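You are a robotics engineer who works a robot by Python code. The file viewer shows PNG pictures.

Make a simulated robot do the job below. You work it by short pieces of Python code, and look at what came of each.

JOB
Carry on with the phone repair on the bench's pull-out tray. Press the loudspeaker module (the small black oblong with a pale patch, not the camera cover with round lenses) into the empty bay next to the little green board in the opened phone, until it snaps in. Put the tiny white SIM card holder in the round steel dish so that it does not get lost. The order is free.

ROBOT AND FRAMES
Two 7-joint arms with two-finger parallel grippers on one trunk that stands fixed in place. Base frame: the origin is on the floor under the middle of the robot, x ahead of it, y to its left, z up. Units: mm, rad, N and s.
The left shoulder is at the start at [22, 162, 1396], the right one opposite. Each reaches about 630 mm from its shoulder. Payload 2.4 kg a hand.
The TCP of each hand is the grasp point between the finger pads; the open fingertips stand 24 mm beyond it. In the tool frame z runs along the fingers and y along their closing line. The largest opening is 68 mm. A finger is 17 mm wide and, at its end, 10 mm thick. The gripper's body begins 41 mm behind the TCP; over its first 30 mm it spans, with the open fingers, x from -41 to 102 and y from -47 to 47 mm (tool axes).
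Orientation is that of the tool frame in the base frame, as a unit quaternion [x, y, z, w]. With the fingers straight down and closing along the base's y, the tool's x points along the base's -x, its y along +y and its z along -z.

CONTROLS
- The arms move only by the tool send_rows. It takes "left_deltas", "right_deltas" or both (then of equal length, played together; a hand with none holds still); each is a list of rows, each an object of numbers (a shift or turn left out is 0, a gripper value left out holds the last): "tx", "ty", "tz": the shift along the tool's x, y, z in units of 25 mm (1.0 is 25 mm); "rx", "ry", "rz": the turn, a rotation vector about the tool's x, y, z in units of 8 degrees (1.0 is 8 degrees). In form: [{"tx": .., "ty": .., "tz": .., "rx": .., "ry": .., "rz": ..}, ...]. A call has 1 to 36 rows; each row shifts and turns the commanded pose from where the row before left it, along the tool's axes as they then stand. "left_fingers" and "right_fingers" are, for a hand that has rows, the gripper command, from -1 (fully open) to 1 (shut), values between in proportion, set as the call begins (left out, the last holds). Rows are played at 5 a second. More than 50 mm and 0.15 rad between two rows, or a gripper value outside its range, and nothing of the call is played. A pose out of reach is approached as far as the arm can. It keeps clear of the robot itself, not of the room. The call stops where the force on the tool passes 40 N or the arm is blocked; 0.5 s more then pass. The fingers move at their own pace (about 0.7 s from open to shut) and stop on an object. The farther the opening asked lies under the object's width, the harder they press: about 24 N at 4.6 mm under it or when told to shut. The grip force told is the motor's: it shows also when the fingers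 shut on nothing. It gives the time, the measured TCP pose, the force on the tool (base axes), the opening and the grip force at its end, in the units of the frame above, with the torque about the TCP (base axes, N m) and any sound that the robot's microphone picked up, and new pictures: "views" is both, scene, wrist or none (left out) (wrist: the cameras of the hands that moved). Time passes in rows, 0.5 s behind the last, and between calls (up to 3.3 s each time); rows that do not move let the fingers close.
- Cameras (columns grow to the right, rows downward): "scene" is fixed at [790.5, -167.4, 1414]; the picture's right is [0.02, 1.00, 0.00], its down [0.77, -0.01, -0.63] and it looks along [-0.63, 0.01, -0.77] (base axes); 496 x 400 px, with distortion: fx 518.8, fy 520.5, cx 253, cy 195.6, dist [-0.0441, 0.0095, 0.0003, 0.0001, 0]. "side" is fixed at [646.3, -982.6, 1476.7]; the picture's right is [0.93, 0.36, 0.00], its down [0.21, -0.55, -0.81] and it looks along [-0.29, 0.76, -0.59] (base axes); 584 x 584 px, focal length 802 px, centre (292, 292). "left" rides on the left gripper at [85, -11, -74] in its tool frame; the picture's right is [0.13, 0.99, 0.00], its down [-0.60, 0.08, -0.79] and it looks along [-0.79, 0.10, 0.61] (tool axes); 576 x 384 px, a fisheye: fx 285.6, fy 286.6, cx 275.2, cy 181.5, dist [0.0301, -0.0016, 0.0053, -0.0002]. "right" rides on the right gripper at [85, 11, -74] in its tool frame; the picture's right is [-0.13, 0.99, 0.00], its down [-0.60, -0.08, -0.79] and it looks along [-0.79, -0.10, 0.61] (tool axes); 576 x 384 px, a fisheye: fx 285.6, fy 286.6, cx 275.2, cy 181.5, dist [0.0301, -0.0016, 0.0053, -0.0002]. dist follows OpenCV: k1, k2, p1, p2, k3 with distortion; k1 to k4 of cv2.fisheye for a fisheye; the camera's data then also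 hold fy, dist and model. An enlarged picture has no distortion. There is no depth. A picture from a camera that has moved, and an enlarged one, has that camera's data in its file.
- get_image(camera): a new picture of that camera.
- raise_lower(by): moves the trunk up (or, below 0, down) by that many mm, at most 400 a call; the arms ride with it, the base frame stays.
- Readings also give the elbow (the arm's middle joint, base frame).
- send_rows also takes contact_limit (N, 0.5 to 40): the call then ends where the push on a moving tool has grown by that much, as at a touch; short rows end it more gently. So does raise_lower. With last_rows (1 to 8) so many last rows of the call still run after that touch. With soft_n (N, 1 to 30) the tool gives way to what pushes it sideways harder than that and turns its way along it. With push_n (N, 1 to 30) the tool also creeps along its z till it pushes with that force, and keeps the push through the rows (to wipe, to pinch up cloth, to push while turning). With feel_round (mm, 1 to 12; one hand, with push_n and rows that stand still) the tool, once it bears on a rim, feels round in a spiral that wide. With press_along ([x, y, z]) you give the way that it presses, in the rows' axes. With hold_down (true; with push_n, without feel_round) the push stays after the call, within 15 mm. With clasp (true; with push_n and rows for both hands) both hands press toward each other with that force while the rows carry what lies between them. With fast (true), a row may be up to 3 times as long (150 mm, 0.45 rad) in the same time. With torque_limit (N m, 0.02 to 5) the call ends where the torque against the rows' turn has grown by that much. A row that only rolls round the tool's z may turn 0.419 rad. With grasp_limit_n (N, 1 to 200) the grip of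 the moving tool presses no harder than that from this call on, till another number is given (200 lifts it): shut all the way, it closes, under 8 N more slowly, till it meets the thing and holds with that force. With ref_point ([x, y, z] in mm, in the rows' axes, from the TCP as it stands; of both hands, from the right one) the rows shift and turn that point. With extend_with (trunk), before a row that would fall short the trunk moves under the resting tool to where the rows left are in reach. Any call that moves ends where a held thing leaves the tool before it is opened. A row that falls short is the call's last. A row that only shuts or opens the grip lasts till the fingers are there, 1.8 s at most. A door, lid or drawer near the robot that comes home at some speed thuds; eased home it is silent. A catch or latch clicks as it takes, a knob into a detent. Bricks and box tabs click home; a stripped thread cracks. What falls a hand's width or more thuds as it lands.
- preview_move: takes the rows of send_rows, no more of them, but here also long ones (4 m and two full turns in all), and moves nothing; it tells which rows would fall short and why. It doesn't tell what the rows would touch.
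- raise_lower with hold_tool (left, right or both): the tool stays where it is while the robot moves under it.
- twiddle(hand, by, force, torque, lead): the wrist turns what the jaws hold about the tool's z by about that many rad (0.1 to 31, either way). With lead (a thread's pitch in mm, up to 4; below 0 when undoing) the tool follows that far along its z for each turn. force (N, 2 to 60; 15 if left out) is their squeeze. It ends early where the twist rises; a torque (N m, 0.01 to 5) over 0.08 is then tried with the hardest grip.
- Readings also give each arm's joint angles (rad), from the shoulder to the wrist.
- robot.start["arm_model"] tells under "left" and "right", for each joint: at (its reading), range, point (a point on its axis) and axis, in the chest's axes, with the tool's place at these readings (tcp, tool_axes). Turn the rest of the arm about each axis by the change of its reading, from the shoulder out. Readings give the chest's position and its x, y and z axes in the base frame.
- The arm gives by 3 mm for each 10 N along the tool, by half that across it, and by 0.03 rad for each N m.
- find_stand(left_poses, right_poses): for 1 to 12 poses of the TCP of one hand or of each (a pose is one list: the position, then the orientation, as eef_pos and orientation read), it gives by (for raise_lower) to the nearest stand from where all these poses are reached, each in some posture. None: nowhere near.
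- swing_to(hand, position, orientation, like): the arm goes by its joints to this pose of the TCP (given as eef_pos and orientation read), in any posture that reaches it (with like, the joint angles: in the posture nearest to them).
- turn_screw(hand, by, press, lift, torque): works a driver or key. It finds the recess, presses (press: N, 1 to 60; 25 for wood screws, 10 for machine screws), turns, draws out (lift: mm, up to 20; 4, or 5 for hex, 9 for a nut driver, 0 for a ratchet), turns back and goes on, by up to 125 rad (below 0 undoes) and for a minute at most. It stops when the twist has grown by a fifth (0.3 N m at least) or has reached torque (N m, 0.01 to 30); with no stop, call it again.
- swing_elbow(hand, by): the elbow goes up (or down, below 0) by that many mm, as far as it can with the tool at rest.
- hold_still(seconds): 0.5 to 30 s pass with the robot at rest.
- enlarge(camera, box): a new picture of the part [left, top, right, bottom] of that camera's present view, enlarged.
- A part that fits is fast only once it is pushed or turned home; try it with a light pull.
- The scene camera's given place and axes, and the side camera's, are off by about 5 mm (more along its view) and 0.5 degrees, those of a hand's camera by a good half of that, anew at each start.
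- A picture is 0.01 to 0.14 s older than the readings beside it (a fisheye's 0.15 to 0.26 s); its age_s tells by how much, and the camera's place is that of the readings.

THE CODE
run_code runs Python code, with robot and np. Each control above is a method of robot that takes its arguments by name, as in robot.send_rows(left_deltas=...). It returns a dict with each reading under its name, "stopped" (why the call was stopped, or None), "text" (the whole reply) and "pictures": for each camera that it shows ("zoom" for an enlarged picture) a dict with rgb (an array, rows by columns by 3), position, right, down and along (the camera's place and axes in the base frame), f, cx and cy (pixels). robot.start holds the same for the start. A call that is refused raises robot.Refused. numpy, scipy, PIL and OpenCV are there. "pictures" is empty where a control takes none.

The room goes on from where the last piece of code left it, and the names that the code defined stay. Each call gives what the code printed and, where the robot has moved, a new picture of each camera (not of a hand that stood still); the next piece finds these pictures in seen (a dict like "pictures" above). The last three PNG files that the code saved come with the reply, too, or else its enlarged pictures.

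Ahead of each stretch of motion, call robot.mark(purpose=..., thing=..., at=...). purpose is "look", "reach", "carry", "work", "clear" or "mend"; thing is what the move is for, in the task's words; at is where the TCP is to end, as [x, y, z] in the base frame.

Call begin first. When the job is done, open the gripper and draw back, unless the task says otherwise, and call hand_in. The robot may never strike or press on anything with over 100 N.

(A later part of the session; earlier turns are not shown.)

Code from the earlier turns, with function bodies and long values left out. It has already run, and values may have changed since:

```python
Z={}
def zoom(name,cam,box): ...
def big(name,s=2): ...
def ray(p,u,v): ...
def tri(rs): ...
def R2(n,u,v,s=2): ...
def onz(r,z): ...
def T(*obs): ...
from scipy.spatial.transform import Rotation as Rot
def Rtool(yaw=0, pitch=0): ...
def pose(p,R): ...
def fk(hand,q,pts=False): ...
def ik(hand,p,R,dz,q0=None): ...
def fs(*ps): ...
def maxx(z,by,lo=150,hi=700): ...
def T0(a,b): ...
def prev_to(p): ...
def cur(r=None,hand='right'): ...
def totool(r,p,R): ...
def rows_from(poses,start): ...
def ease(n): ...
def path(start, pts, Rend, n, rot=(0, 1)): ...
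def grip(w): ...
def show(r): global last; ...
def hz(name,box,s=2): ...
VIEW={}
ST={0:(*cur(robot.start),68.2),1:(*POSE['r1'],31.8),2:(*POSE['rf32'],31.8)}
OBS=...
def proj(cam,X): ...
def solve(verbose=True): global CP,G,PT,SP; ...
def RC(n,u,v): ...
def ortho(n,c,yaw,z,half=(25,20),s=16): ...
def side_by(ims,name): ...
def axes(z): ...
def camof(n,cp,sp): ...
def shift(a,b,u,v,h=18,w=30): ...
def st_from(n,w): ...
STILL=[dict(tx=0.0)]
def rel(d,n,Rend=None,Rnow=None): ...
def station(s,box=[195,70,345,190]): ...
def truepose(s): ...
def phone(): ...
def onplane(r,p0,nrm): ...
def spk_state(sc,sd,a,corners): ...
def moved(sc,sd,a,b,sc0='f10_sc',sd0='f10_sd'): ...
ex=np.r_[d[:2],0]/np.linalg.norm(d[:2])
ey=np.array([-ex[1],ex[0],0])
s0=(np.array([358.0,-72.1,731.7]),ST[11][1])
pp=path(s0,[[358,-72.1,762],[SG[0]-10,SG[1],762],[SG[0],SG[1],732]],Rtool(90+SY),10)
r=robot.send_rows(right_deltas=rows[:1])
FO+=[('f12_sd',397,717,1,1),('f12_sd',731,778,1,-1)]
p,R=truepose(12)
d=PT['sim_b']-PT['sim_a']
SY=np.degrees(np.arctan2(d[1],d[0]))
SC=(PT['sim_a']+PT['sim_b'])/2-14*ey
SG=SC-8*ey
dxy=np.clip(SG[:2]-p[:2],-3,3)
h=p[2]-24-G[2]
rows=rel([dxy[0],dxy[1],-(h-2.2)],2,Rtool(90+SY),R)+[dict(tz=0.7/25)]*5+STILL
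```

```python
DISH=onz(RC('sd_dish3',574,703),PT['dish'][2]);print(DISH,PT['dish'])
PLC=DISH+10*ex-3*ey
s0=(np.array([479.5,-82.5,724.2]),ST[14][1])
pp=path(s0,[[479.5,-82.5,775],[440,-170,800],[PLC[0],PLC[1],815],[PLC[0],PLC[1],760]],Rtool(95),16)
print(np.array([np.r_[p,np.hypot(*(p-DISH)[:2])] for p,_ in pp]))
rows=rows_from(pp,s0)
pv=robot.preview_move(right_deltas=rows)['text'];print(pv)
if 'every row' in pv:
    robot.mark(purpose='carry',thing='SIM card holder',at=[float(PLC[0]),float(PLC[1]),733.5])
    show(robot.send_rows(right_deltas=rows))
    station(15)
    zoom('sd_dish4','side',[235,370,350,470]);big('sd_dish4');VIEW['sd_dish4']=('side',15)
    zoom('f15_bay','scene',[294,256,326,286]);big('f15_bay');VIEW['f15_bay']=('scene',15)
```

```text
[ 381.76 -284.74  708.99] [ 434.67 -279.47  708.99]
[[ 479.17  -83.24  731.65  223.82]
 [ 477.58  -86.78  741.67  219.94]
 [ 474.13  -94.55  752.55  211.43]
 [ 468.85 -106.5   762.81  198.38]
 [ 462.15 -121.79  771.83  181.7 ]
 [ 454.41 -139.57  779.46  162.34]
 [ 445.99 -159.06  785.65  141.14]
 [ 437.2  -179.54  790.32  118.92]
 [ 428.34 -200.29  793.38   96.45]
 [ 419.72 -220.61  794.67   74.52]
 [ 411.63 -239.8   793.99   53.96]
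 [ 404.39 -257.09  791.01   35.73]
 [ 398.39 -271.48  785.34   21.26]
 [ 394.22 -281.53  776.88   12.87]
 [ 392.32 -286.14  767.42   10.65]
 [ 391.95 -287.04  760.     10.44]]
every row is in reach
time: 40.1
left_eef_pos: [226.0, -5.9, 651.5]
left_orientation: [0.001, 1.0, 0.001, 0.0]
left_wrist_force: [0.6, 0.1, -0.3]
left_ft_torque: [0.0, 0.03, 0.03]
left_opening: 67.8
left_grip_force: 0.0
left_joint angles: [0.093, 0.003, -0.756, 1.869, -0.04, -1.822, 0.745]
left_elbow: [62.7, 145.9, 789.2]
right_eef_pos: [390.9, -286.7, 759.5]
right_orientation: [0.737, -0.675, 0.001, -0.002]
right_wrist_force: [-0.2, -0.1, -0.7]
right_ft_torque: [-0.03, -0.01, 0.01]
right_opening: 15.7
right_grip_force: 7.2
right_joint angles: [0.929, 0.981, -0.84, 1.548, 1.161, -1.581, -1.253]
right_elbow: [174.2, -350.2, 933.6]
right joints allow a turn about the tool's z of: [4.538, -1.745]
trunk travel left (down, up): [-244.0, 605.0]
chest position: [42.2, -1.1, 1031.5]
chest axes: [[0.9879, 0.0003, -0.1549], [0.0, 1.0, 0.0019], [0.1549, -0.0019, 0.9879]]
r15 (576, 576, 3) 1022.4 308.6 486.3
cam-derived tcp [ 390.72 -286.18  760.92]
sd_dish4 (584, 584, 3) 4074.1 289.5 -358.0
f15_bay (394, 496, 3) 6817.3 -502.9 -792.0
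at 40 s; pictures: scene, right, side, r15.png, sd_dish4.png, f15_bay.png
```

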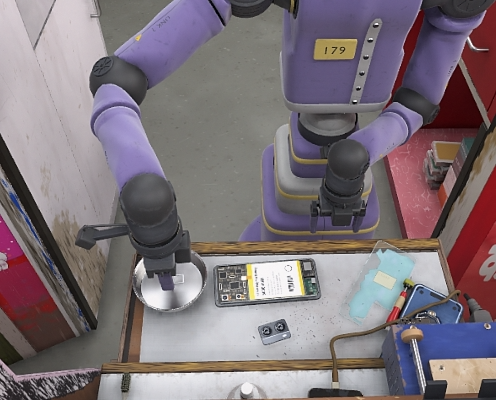

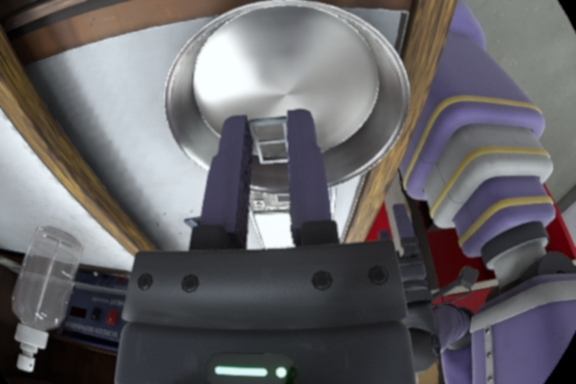

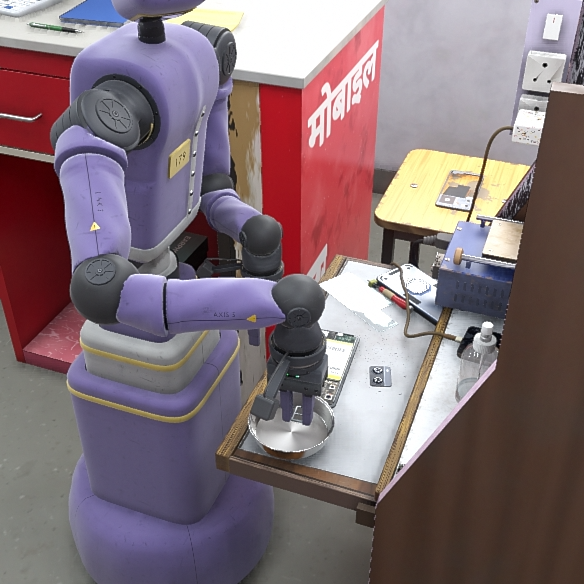

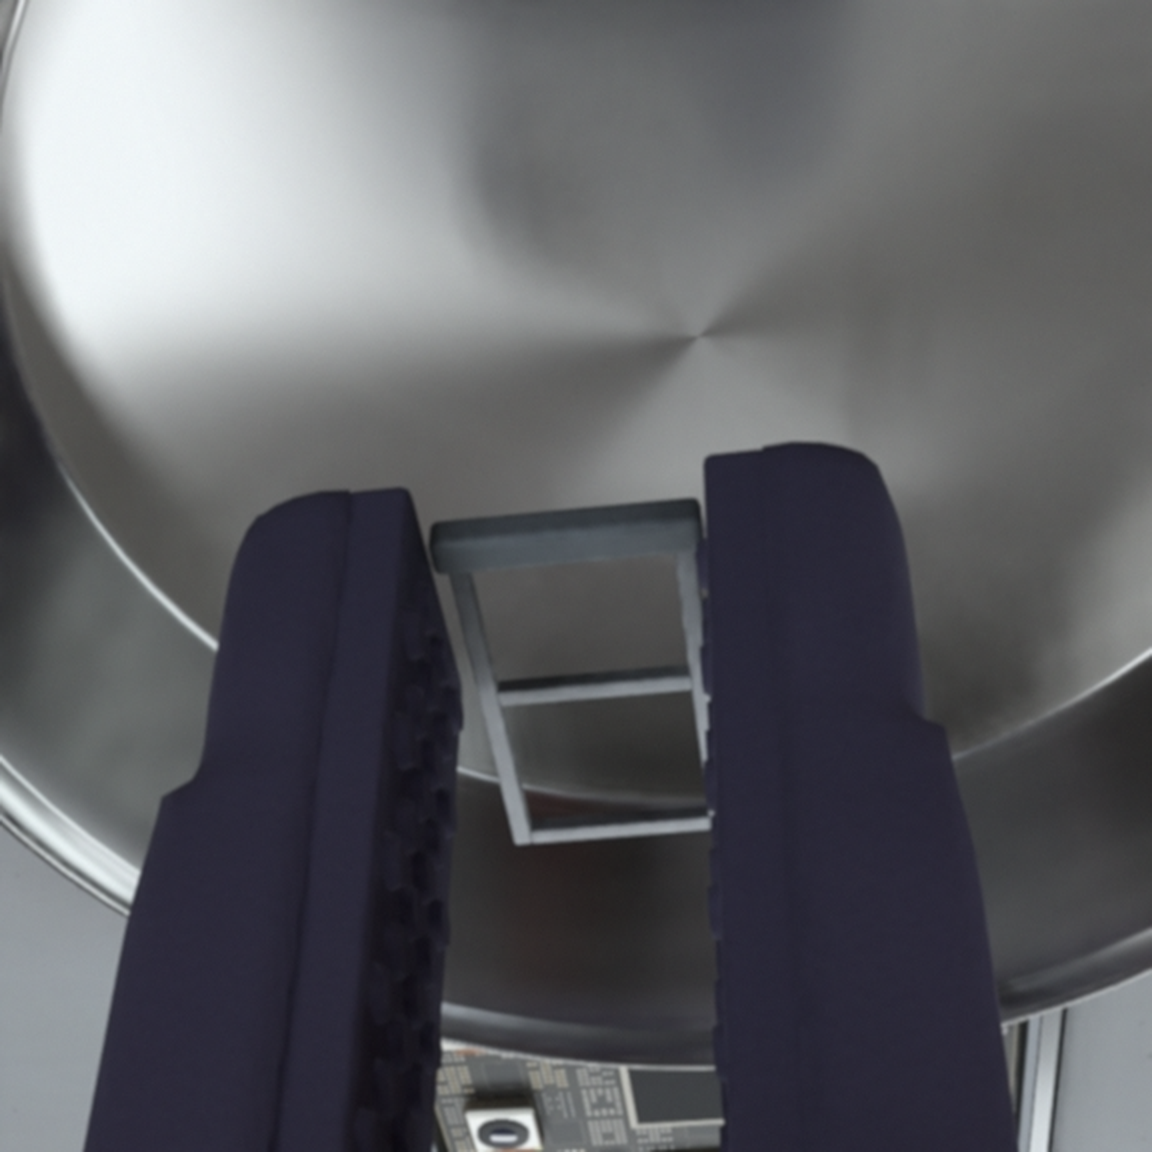

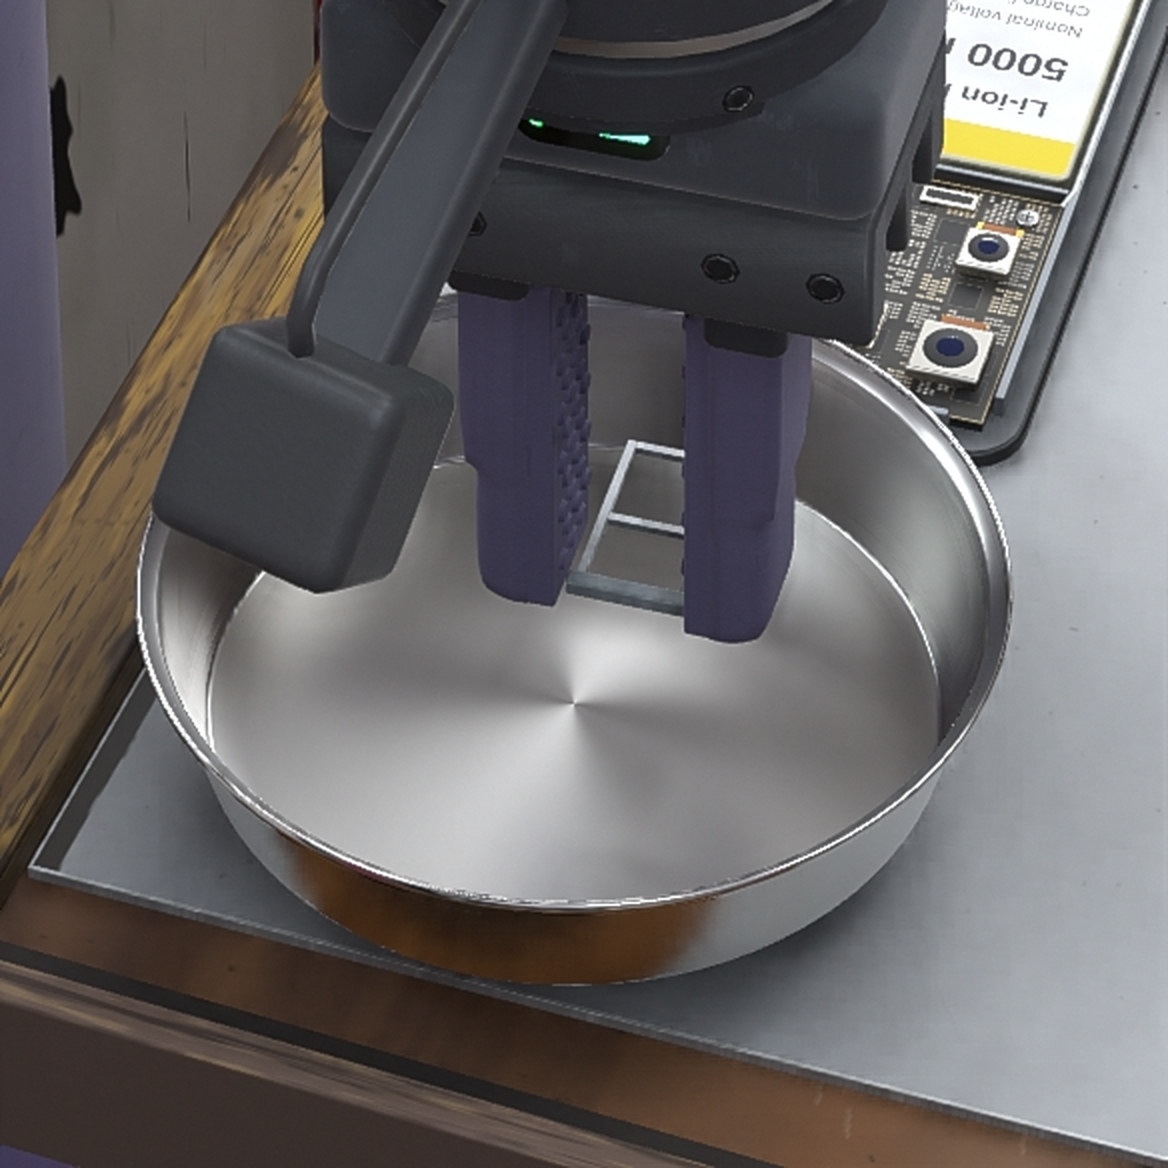

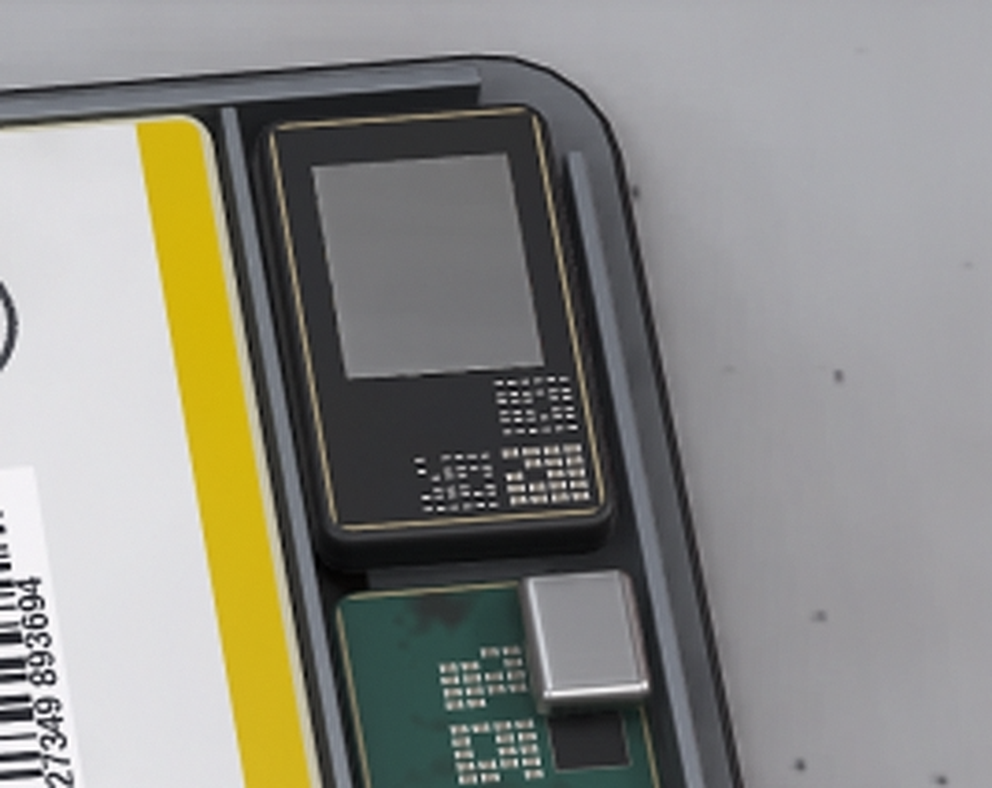

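```python
rows=[dict(tz=d/25) for d in (4,5,5,5,3.5,2,1,.8,.8,.8,.8)]+STILL
show(robot.send_rows(right_deltas=rows,contact_limit=2))
station(16)
zoom('sd_dish5','side',[235,370,350,470]);big('sd_dish5');VIEW['sd_dish5']=('side',16)
```

```text
time: 42.2
left_eef_pos: [226.0, -6.0, 651.5]
left_orientation: [0.001, 1.0, 0.001, 0.0]
left_wrist_force: [-0.4, -0.2, 0.4]
left_ft_torque: [-0.01, 0.0, -0.01]
left_opening: 67.8
left_grip_force: 0.0
left_joint angles: [0.093, 0.003, -0.756, 1.869, -0.04, -1.824, 0.745]
left_elbow: [62.7, 145.9, 789.2]
right_eef_pos: [392.2, -286.4, 735.0]
right_orientation: [0.737, -0.675, 0.001, -0.002]
right_wrist_force: [0.3, -0.4, -0.3]
right_ft_torque: [0.0, 0.0, -0.02]
right_opening: 15.7
right_grip_force: 7.4
right_joint angles: [0.89, 0.949, -0.859, 1.487, 1.126, -1.513, -1.278]
right_elbow: [175.2, -344.2, 925.4]
right joints allow a turn about the tool's z of: [5.585, -1.745]
trunk travel left (down, up): [-244.0, 605.0]
chest position: [42.2, -1.1, 1031.5]
chest axes: [[0.9879, 0.0003, -0.1549], [0.0, 1.0, 0.0019], [0.1549, -0.0019, 0.9879]]
stopped in row 8 (right hand): the force on the tool changed by as much as was asked; the commanded pose now lies on the row's line, as far along as the tool got
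r16 (576, 576, 3) 1022.4 308.6 486.3
cam-derived tcp [ 390.94 -285.96  735.14]
sd_dish5 (584, 584, 3) 4074.1 289.5 -358.0
at 42 s; pictures: scene, right, side, r16.png, sd_dish5.png
```

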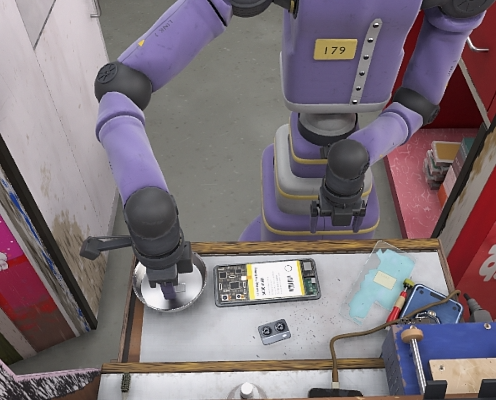

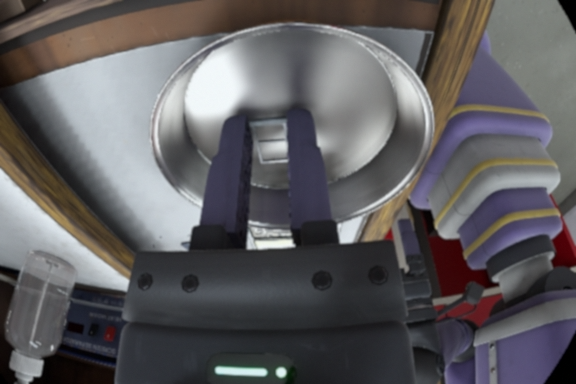

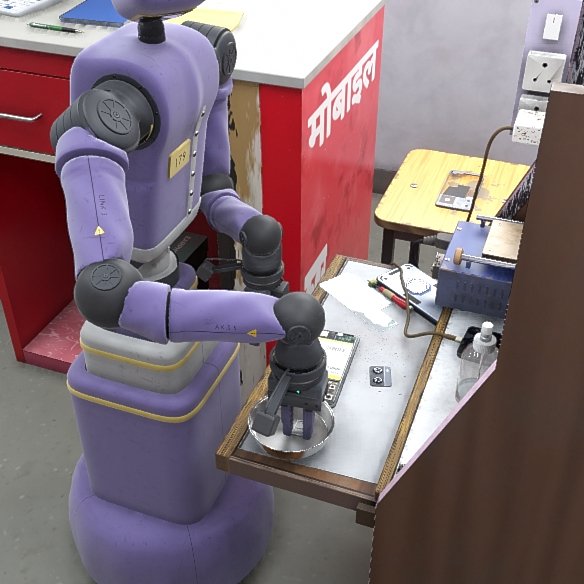

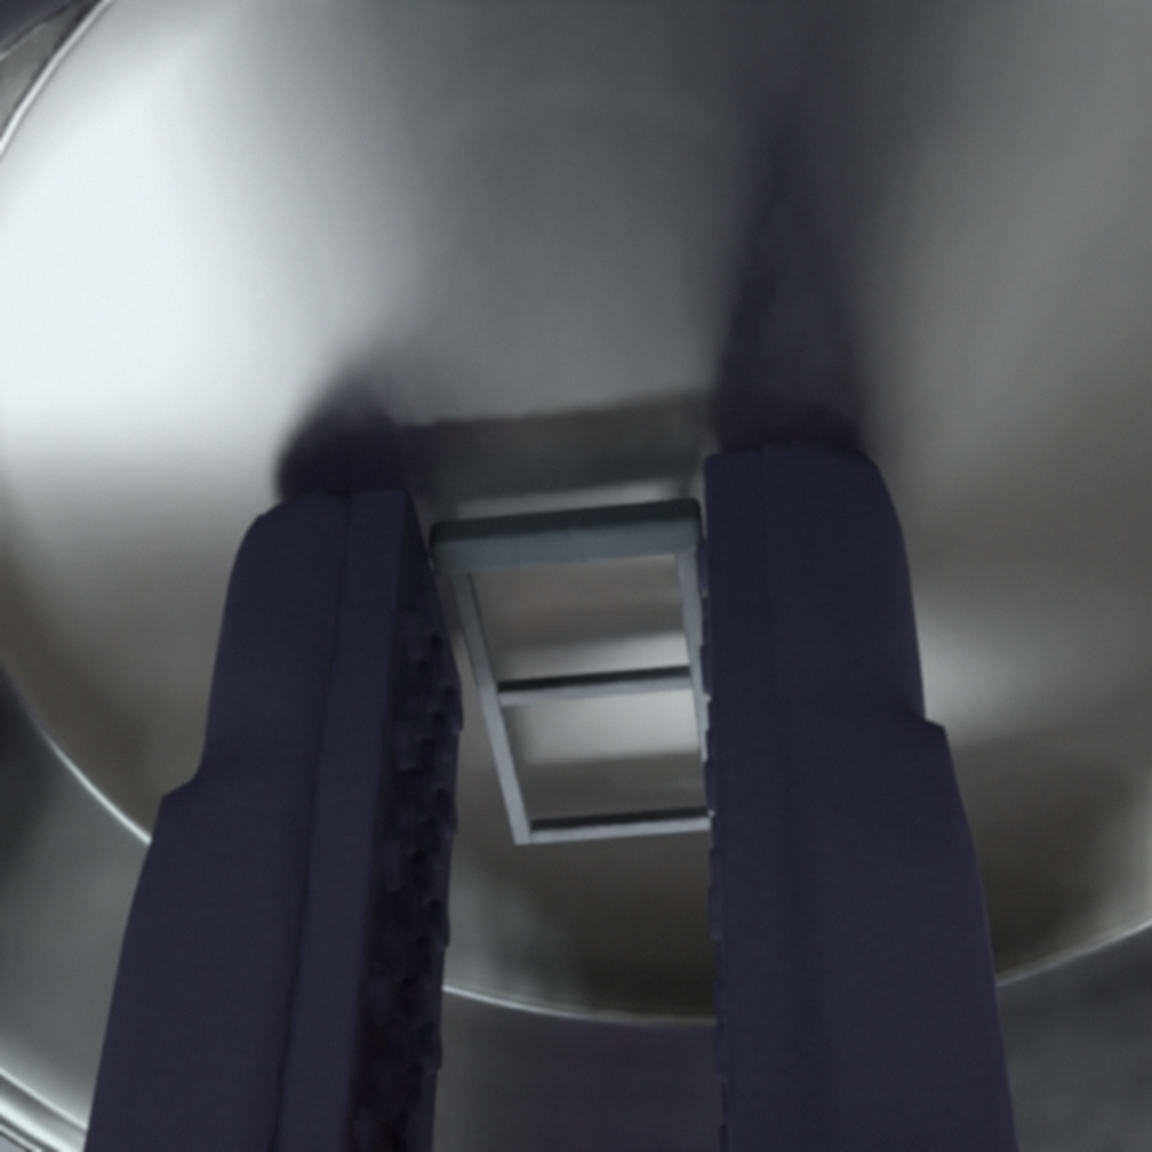

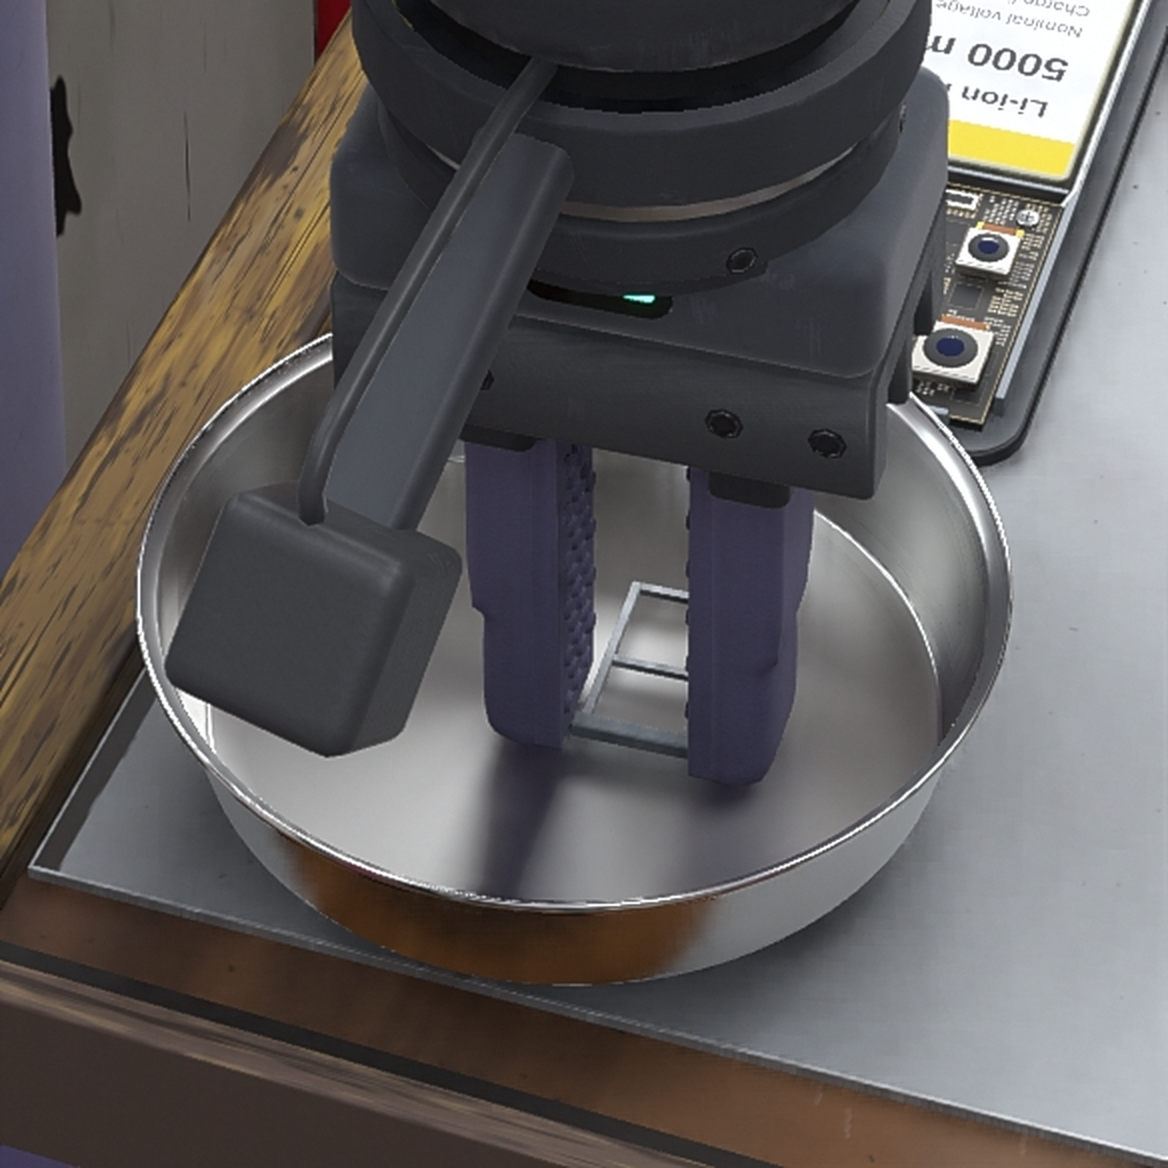

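```python
robot.mark(purpose='clear',thing='SIM card holder',at=[391.7,-285.5,740.5])
show(robot.send_rows(right_deltas=STILL*3+rel([0,0.8,5.5],2),right_fingers=grip(32)))
station(17)
zoom('sd_dish6','side',[235,370,350,470]);big('sd_dish6');VIEW['sd_dish6']=('side',17)
print('dish shift',shift(Z['sd_dish2'],Z['sd_dish6'],300,850,30,60),'from start',np.linalg.norm(DISH-PT['dish']))
```

```text
time: 43.8
left_eef_pos: [226.0, -5.9, 651.5]
left_orientation: [0.001, 1.0, 0.001, 0.0]
left_wrist_force: [0.3, 0.5, -0.2]
left_ft_torque: [-0.01, 0.02, -0.03]
left_opening: 67.8
left_grip_force: 0.1
left_joint angles: [0.093, 0.003, -0.756, 1.869, -0.04, -1.824, 0.745]
left_elbow: [62.7, 145.9, 789.2]
right_eef_pos: [390.0, -286.0, 740.0]
right_orientation: [0.737, -0.675, 0.001, -0.002]
right_wrist_force: [0.2, -0.7, 0.1]
right_ft_torque: [-0.01, 0.01, 0.02]
right_opening: 32.4
right_grip_force: 0.1
right_joint angles: [0.895, 0.955, -0.853, 1.503, 1.133, -1.527, -1.271]
right_elbow: [172.6, -345.5, 925.5]
right joints allow a turn about the tool's z of: [5.585, -1.745]
trunk travel left (down, up): [-244.0, 605.0]
chest position: [42.2, -1.1, 1031.5]
chest axes: [[0.9879, 0.0003, -0.1549], [0.0, 1.0, 0.0019], [0.1549, -0.0019, 0.9879]]
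r17 (576, 576, 3) 1022.4 308.6 486.3
cam-derived tcp [ 390.31 -286.4   740.58]
sd_dish6 (584, 584, 3) 4074.1 289.5 -358.0
dish shift (array([0., 0.]), 0.9828008413314819) from start 53.16550089018625
at 44 s; pictures: scene, right, side, r17.png, sd_dish6.png
```

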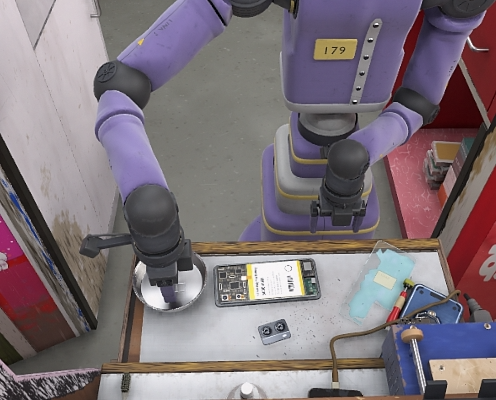

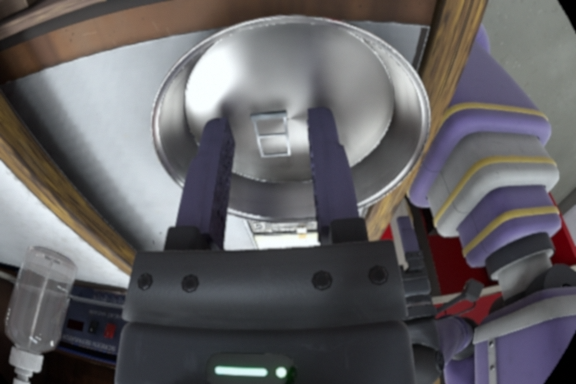

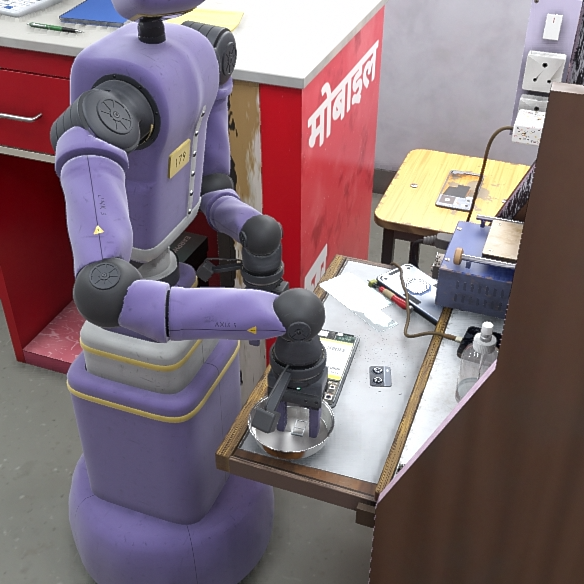

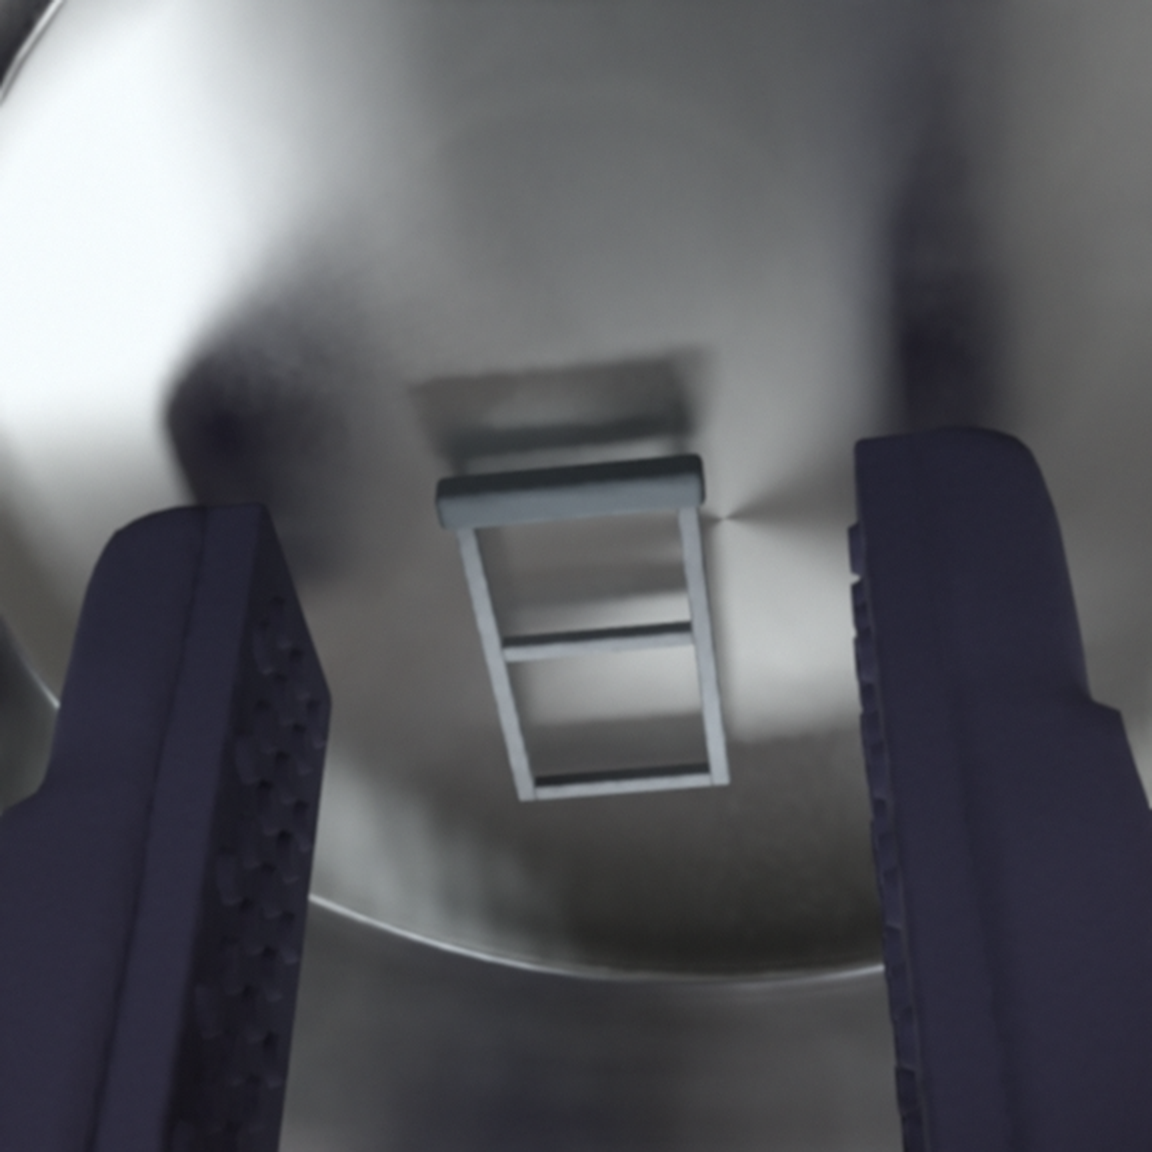

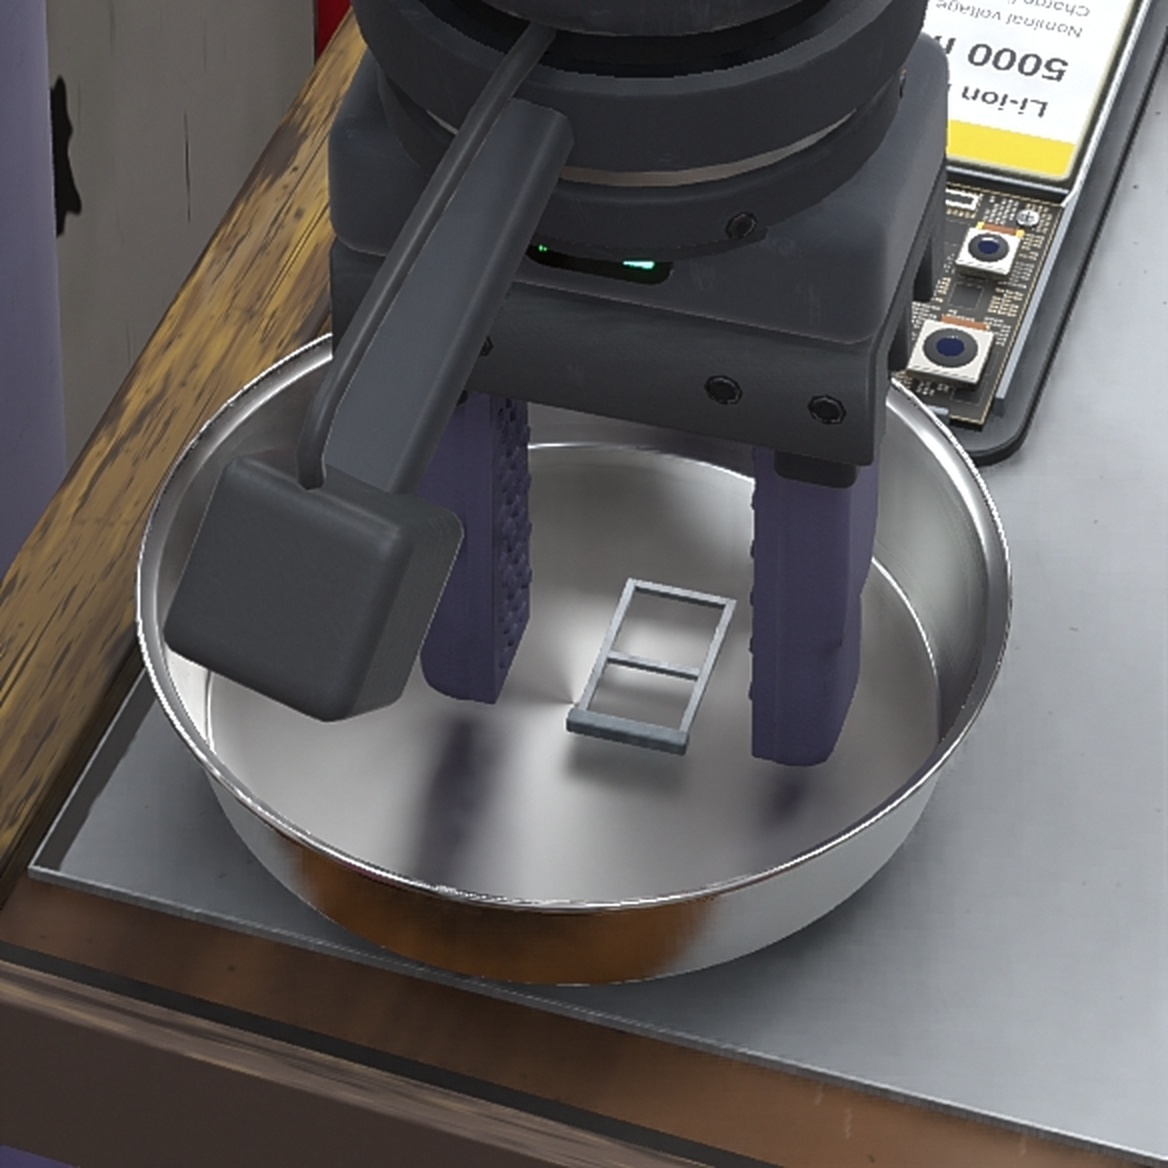

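```python
u=(PT['dish']-DISH);u/=np.linalg.norm(u)
end=np.array([390.6,-286,740.3])+31*u+[0,1.2,0]
robot.mark(purpose='mend',thing='round steel dish',at=[float(a) for a in end])
show(robot.send_rows(right_deltas=rel(31*u+[0,1.2,0],9),contact_limit=5))
zoom('sd_dish7','side',[245,370,360,470]);big('sd_dish7');VIEW['sd_dish7']=('side',17)
```

```text
time: 45.9
left_eef_pos: [226.0, -5.9, 651.5]
left_orientation: [0.001, 1.0, 0.001, 0.0]
left_wrist_force: [-0.6, -0.4, 0.1]
left_ft_torque: [0.0, 0.01, 0.02]
left_opening: 67.8
left_grip_force: 0.0
left_joint angles: [0.093, 0.003, -0.756, 1.869, -0.04, -1.824, 0.745]
left_elbow: [62.7, 145.9, 789.2]
right_eef_pos: [420.8, -281.8, 739.8]
right_orientation: [0.737, -0.675, 0.0, -0.001]
right_wrist_force: [-1.6, -0.8, 0.4]
right_ft_torque: [-0.02, 0.04, 0.02]
right_opening: 32.1
right_grip_force: 0.1
right_joint angles: [0.998, 0.831, -0.874, 1.3, 1.094, -1.548, -1.353]
right_elbow: [201.7, -324.9, 926.2]
right joints allow a turn about the tool's z of: [5.411, -1.571]
trunk travel left (down, up): [-244.0, 605.0]
chest position: [42.1, -1.0, 1031.5]
chest axes: [[0.9879, 0.0003, -0.1548], [0.0, 1.0, 0.0018], [0.1548, -0.0018, 0.9879]]
sd_dish7 (584, 584, 3) 4074.1 238.7 -358.0
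at 46 s; pictures: scene, right, side, sd_dish7.png
```

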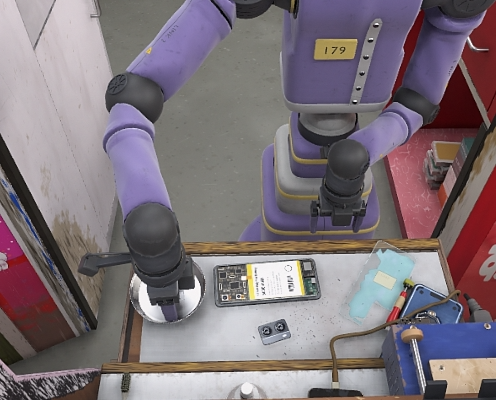

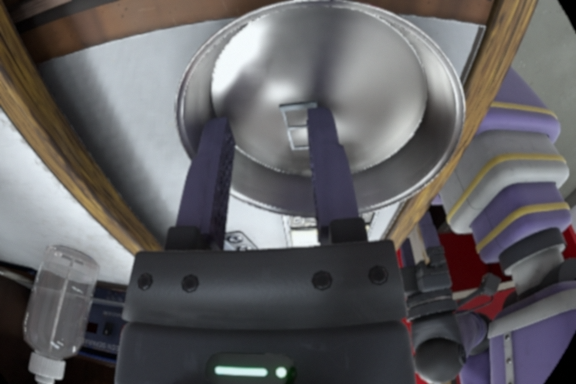

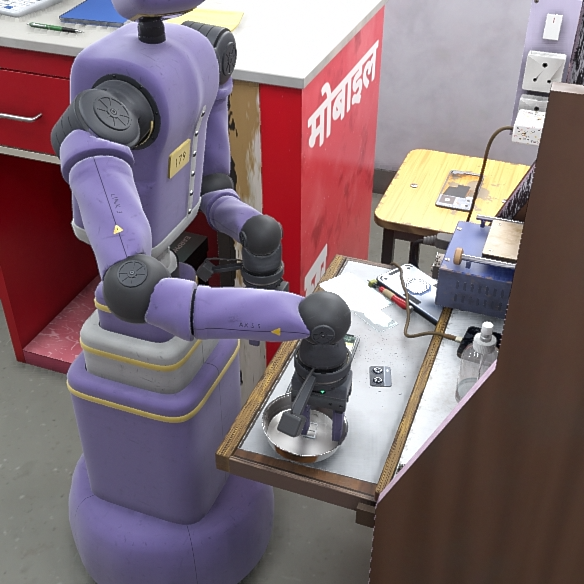

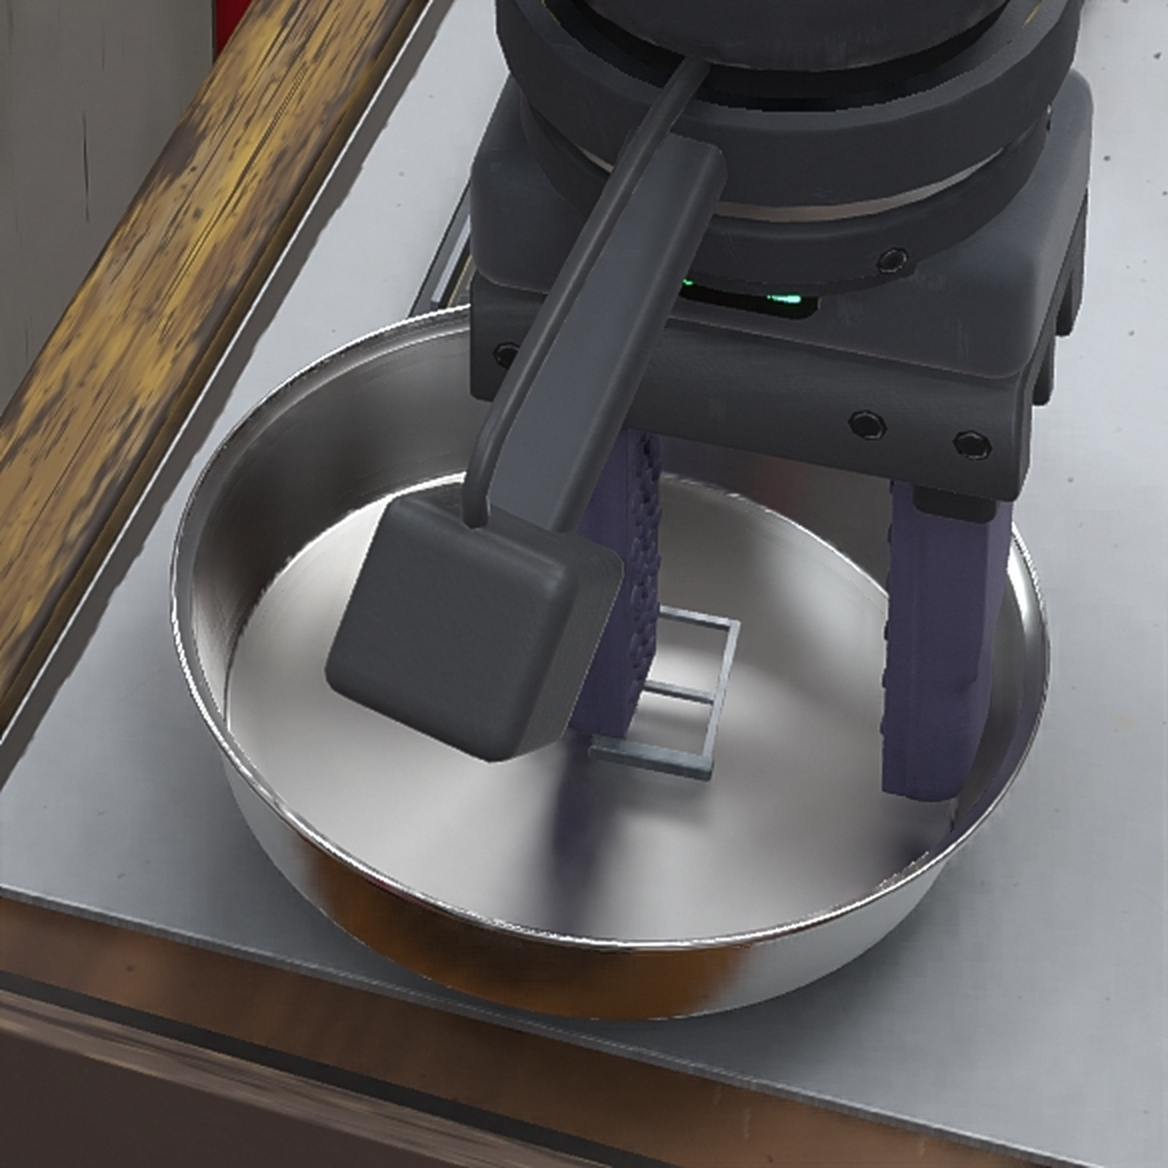

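```python
s0=cur()
pp=path(s0,[[408,-283,775],[400,-283,810],[375,-283,835]],Rtool(95),8)
print(np.array([p for p,_ in pp]))
rows=rows_from(pp,s0)
pv=robot.preview_move(right_deltas=rows)['text'];print(pv)
if 'every row' in pv:
    robot.mark(purpose='clear',thing='SIM card holder',at=[375,-283,835])
    r=robot.send_rows(right_deltas=rows[:3]);print(r['right_eef_pos'],r['stopped'])
    if r['stopped'] is None:
        show(robot.send_rows(right_deltas=rows[3:],right_fingers=-1))
    zoom('sd_dish8','side',[245,370,360,470]);big('sd_dish8');VIEW['sd_dish8']=('side',17)
    zoom('fin_sc','scene',[294,256,326,286]);big('fin_sc');VIEW['fin_sc']=('scene',17)
    zoom('fin_sd','side',[298,305,358,365]);big('fin_sd');VIEW['fin_sd']=('side',17)
```

```text
[[ 418.35 -282.02  746.68]
 [ 414.41 -282.33  758.2 ]
 [ 409.26 -282.62  773.25]
 [ 402.96 -282.84  790.03]
 [ 395.51 -282.95  806.33]
 [ 387.38 -282.99  819.99]
 [ 379.97 -283.    829.65]
 [ 375.   -283.    835.  ]]
every row is in reach
[409.9, -283.3, 774.5] None
time: 48.2
left_eef_pos: [226.0, -6.0, 651.5]
left_orientation: [0.001, 1.0, 0.001, 0.0]
left_wrist_force: [0.2, 0.9, 0.3]
left_ft_torque: [0.0, 0.01, -0.01]
left_opening: 67.8
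left_grip_force: 0.0
left_joint angles: [0.093, 0.003, -0.756, 1.869, -0.04, -1.822, 0.745]
left_elbow: [62.7, 145.9, 789.2]
right_eef_pos: [376.0, -283.5, 835.6]
right_orientation: [0.737, -0.675, 0.001, -0.002]
right_wrist_force: [-0.1, 0.7, -0.1]
right_ft_torque: [-0.03, -0.02, 0.03]
right_opening: 67.6
right_grip_force: 0.0
right_joint angles: [1.028, 1.072, -0.747, 1.74, 1.286, -1.798, -1.157]
right_elbow: [168.5, -363.5, 958.9]
right joints allow a turn about the tool's z of: [4.189, -1.745]
trunk travel left (down, up): [-244.0, 605.0]
chest position: [42.0, -1.2, 1031.5]
chest axes: [[0.988, 0.0003, -0.1547], [0.0, 1.0, 0.002], [0.1547, -0.002, 0.988]]
sd_dish8 (584, 584, 3) 4074.1 238.7 -358.0
fin_sc (394, 496, 3) 6817.3 -502.9 -792.0
fin_sd (584, 584, 3) 7808.7 -58.4 -126.5
at 48 s; pictures: scene, right, side, sd_dish8.png, fin_sc.png, fin_sd.png
```

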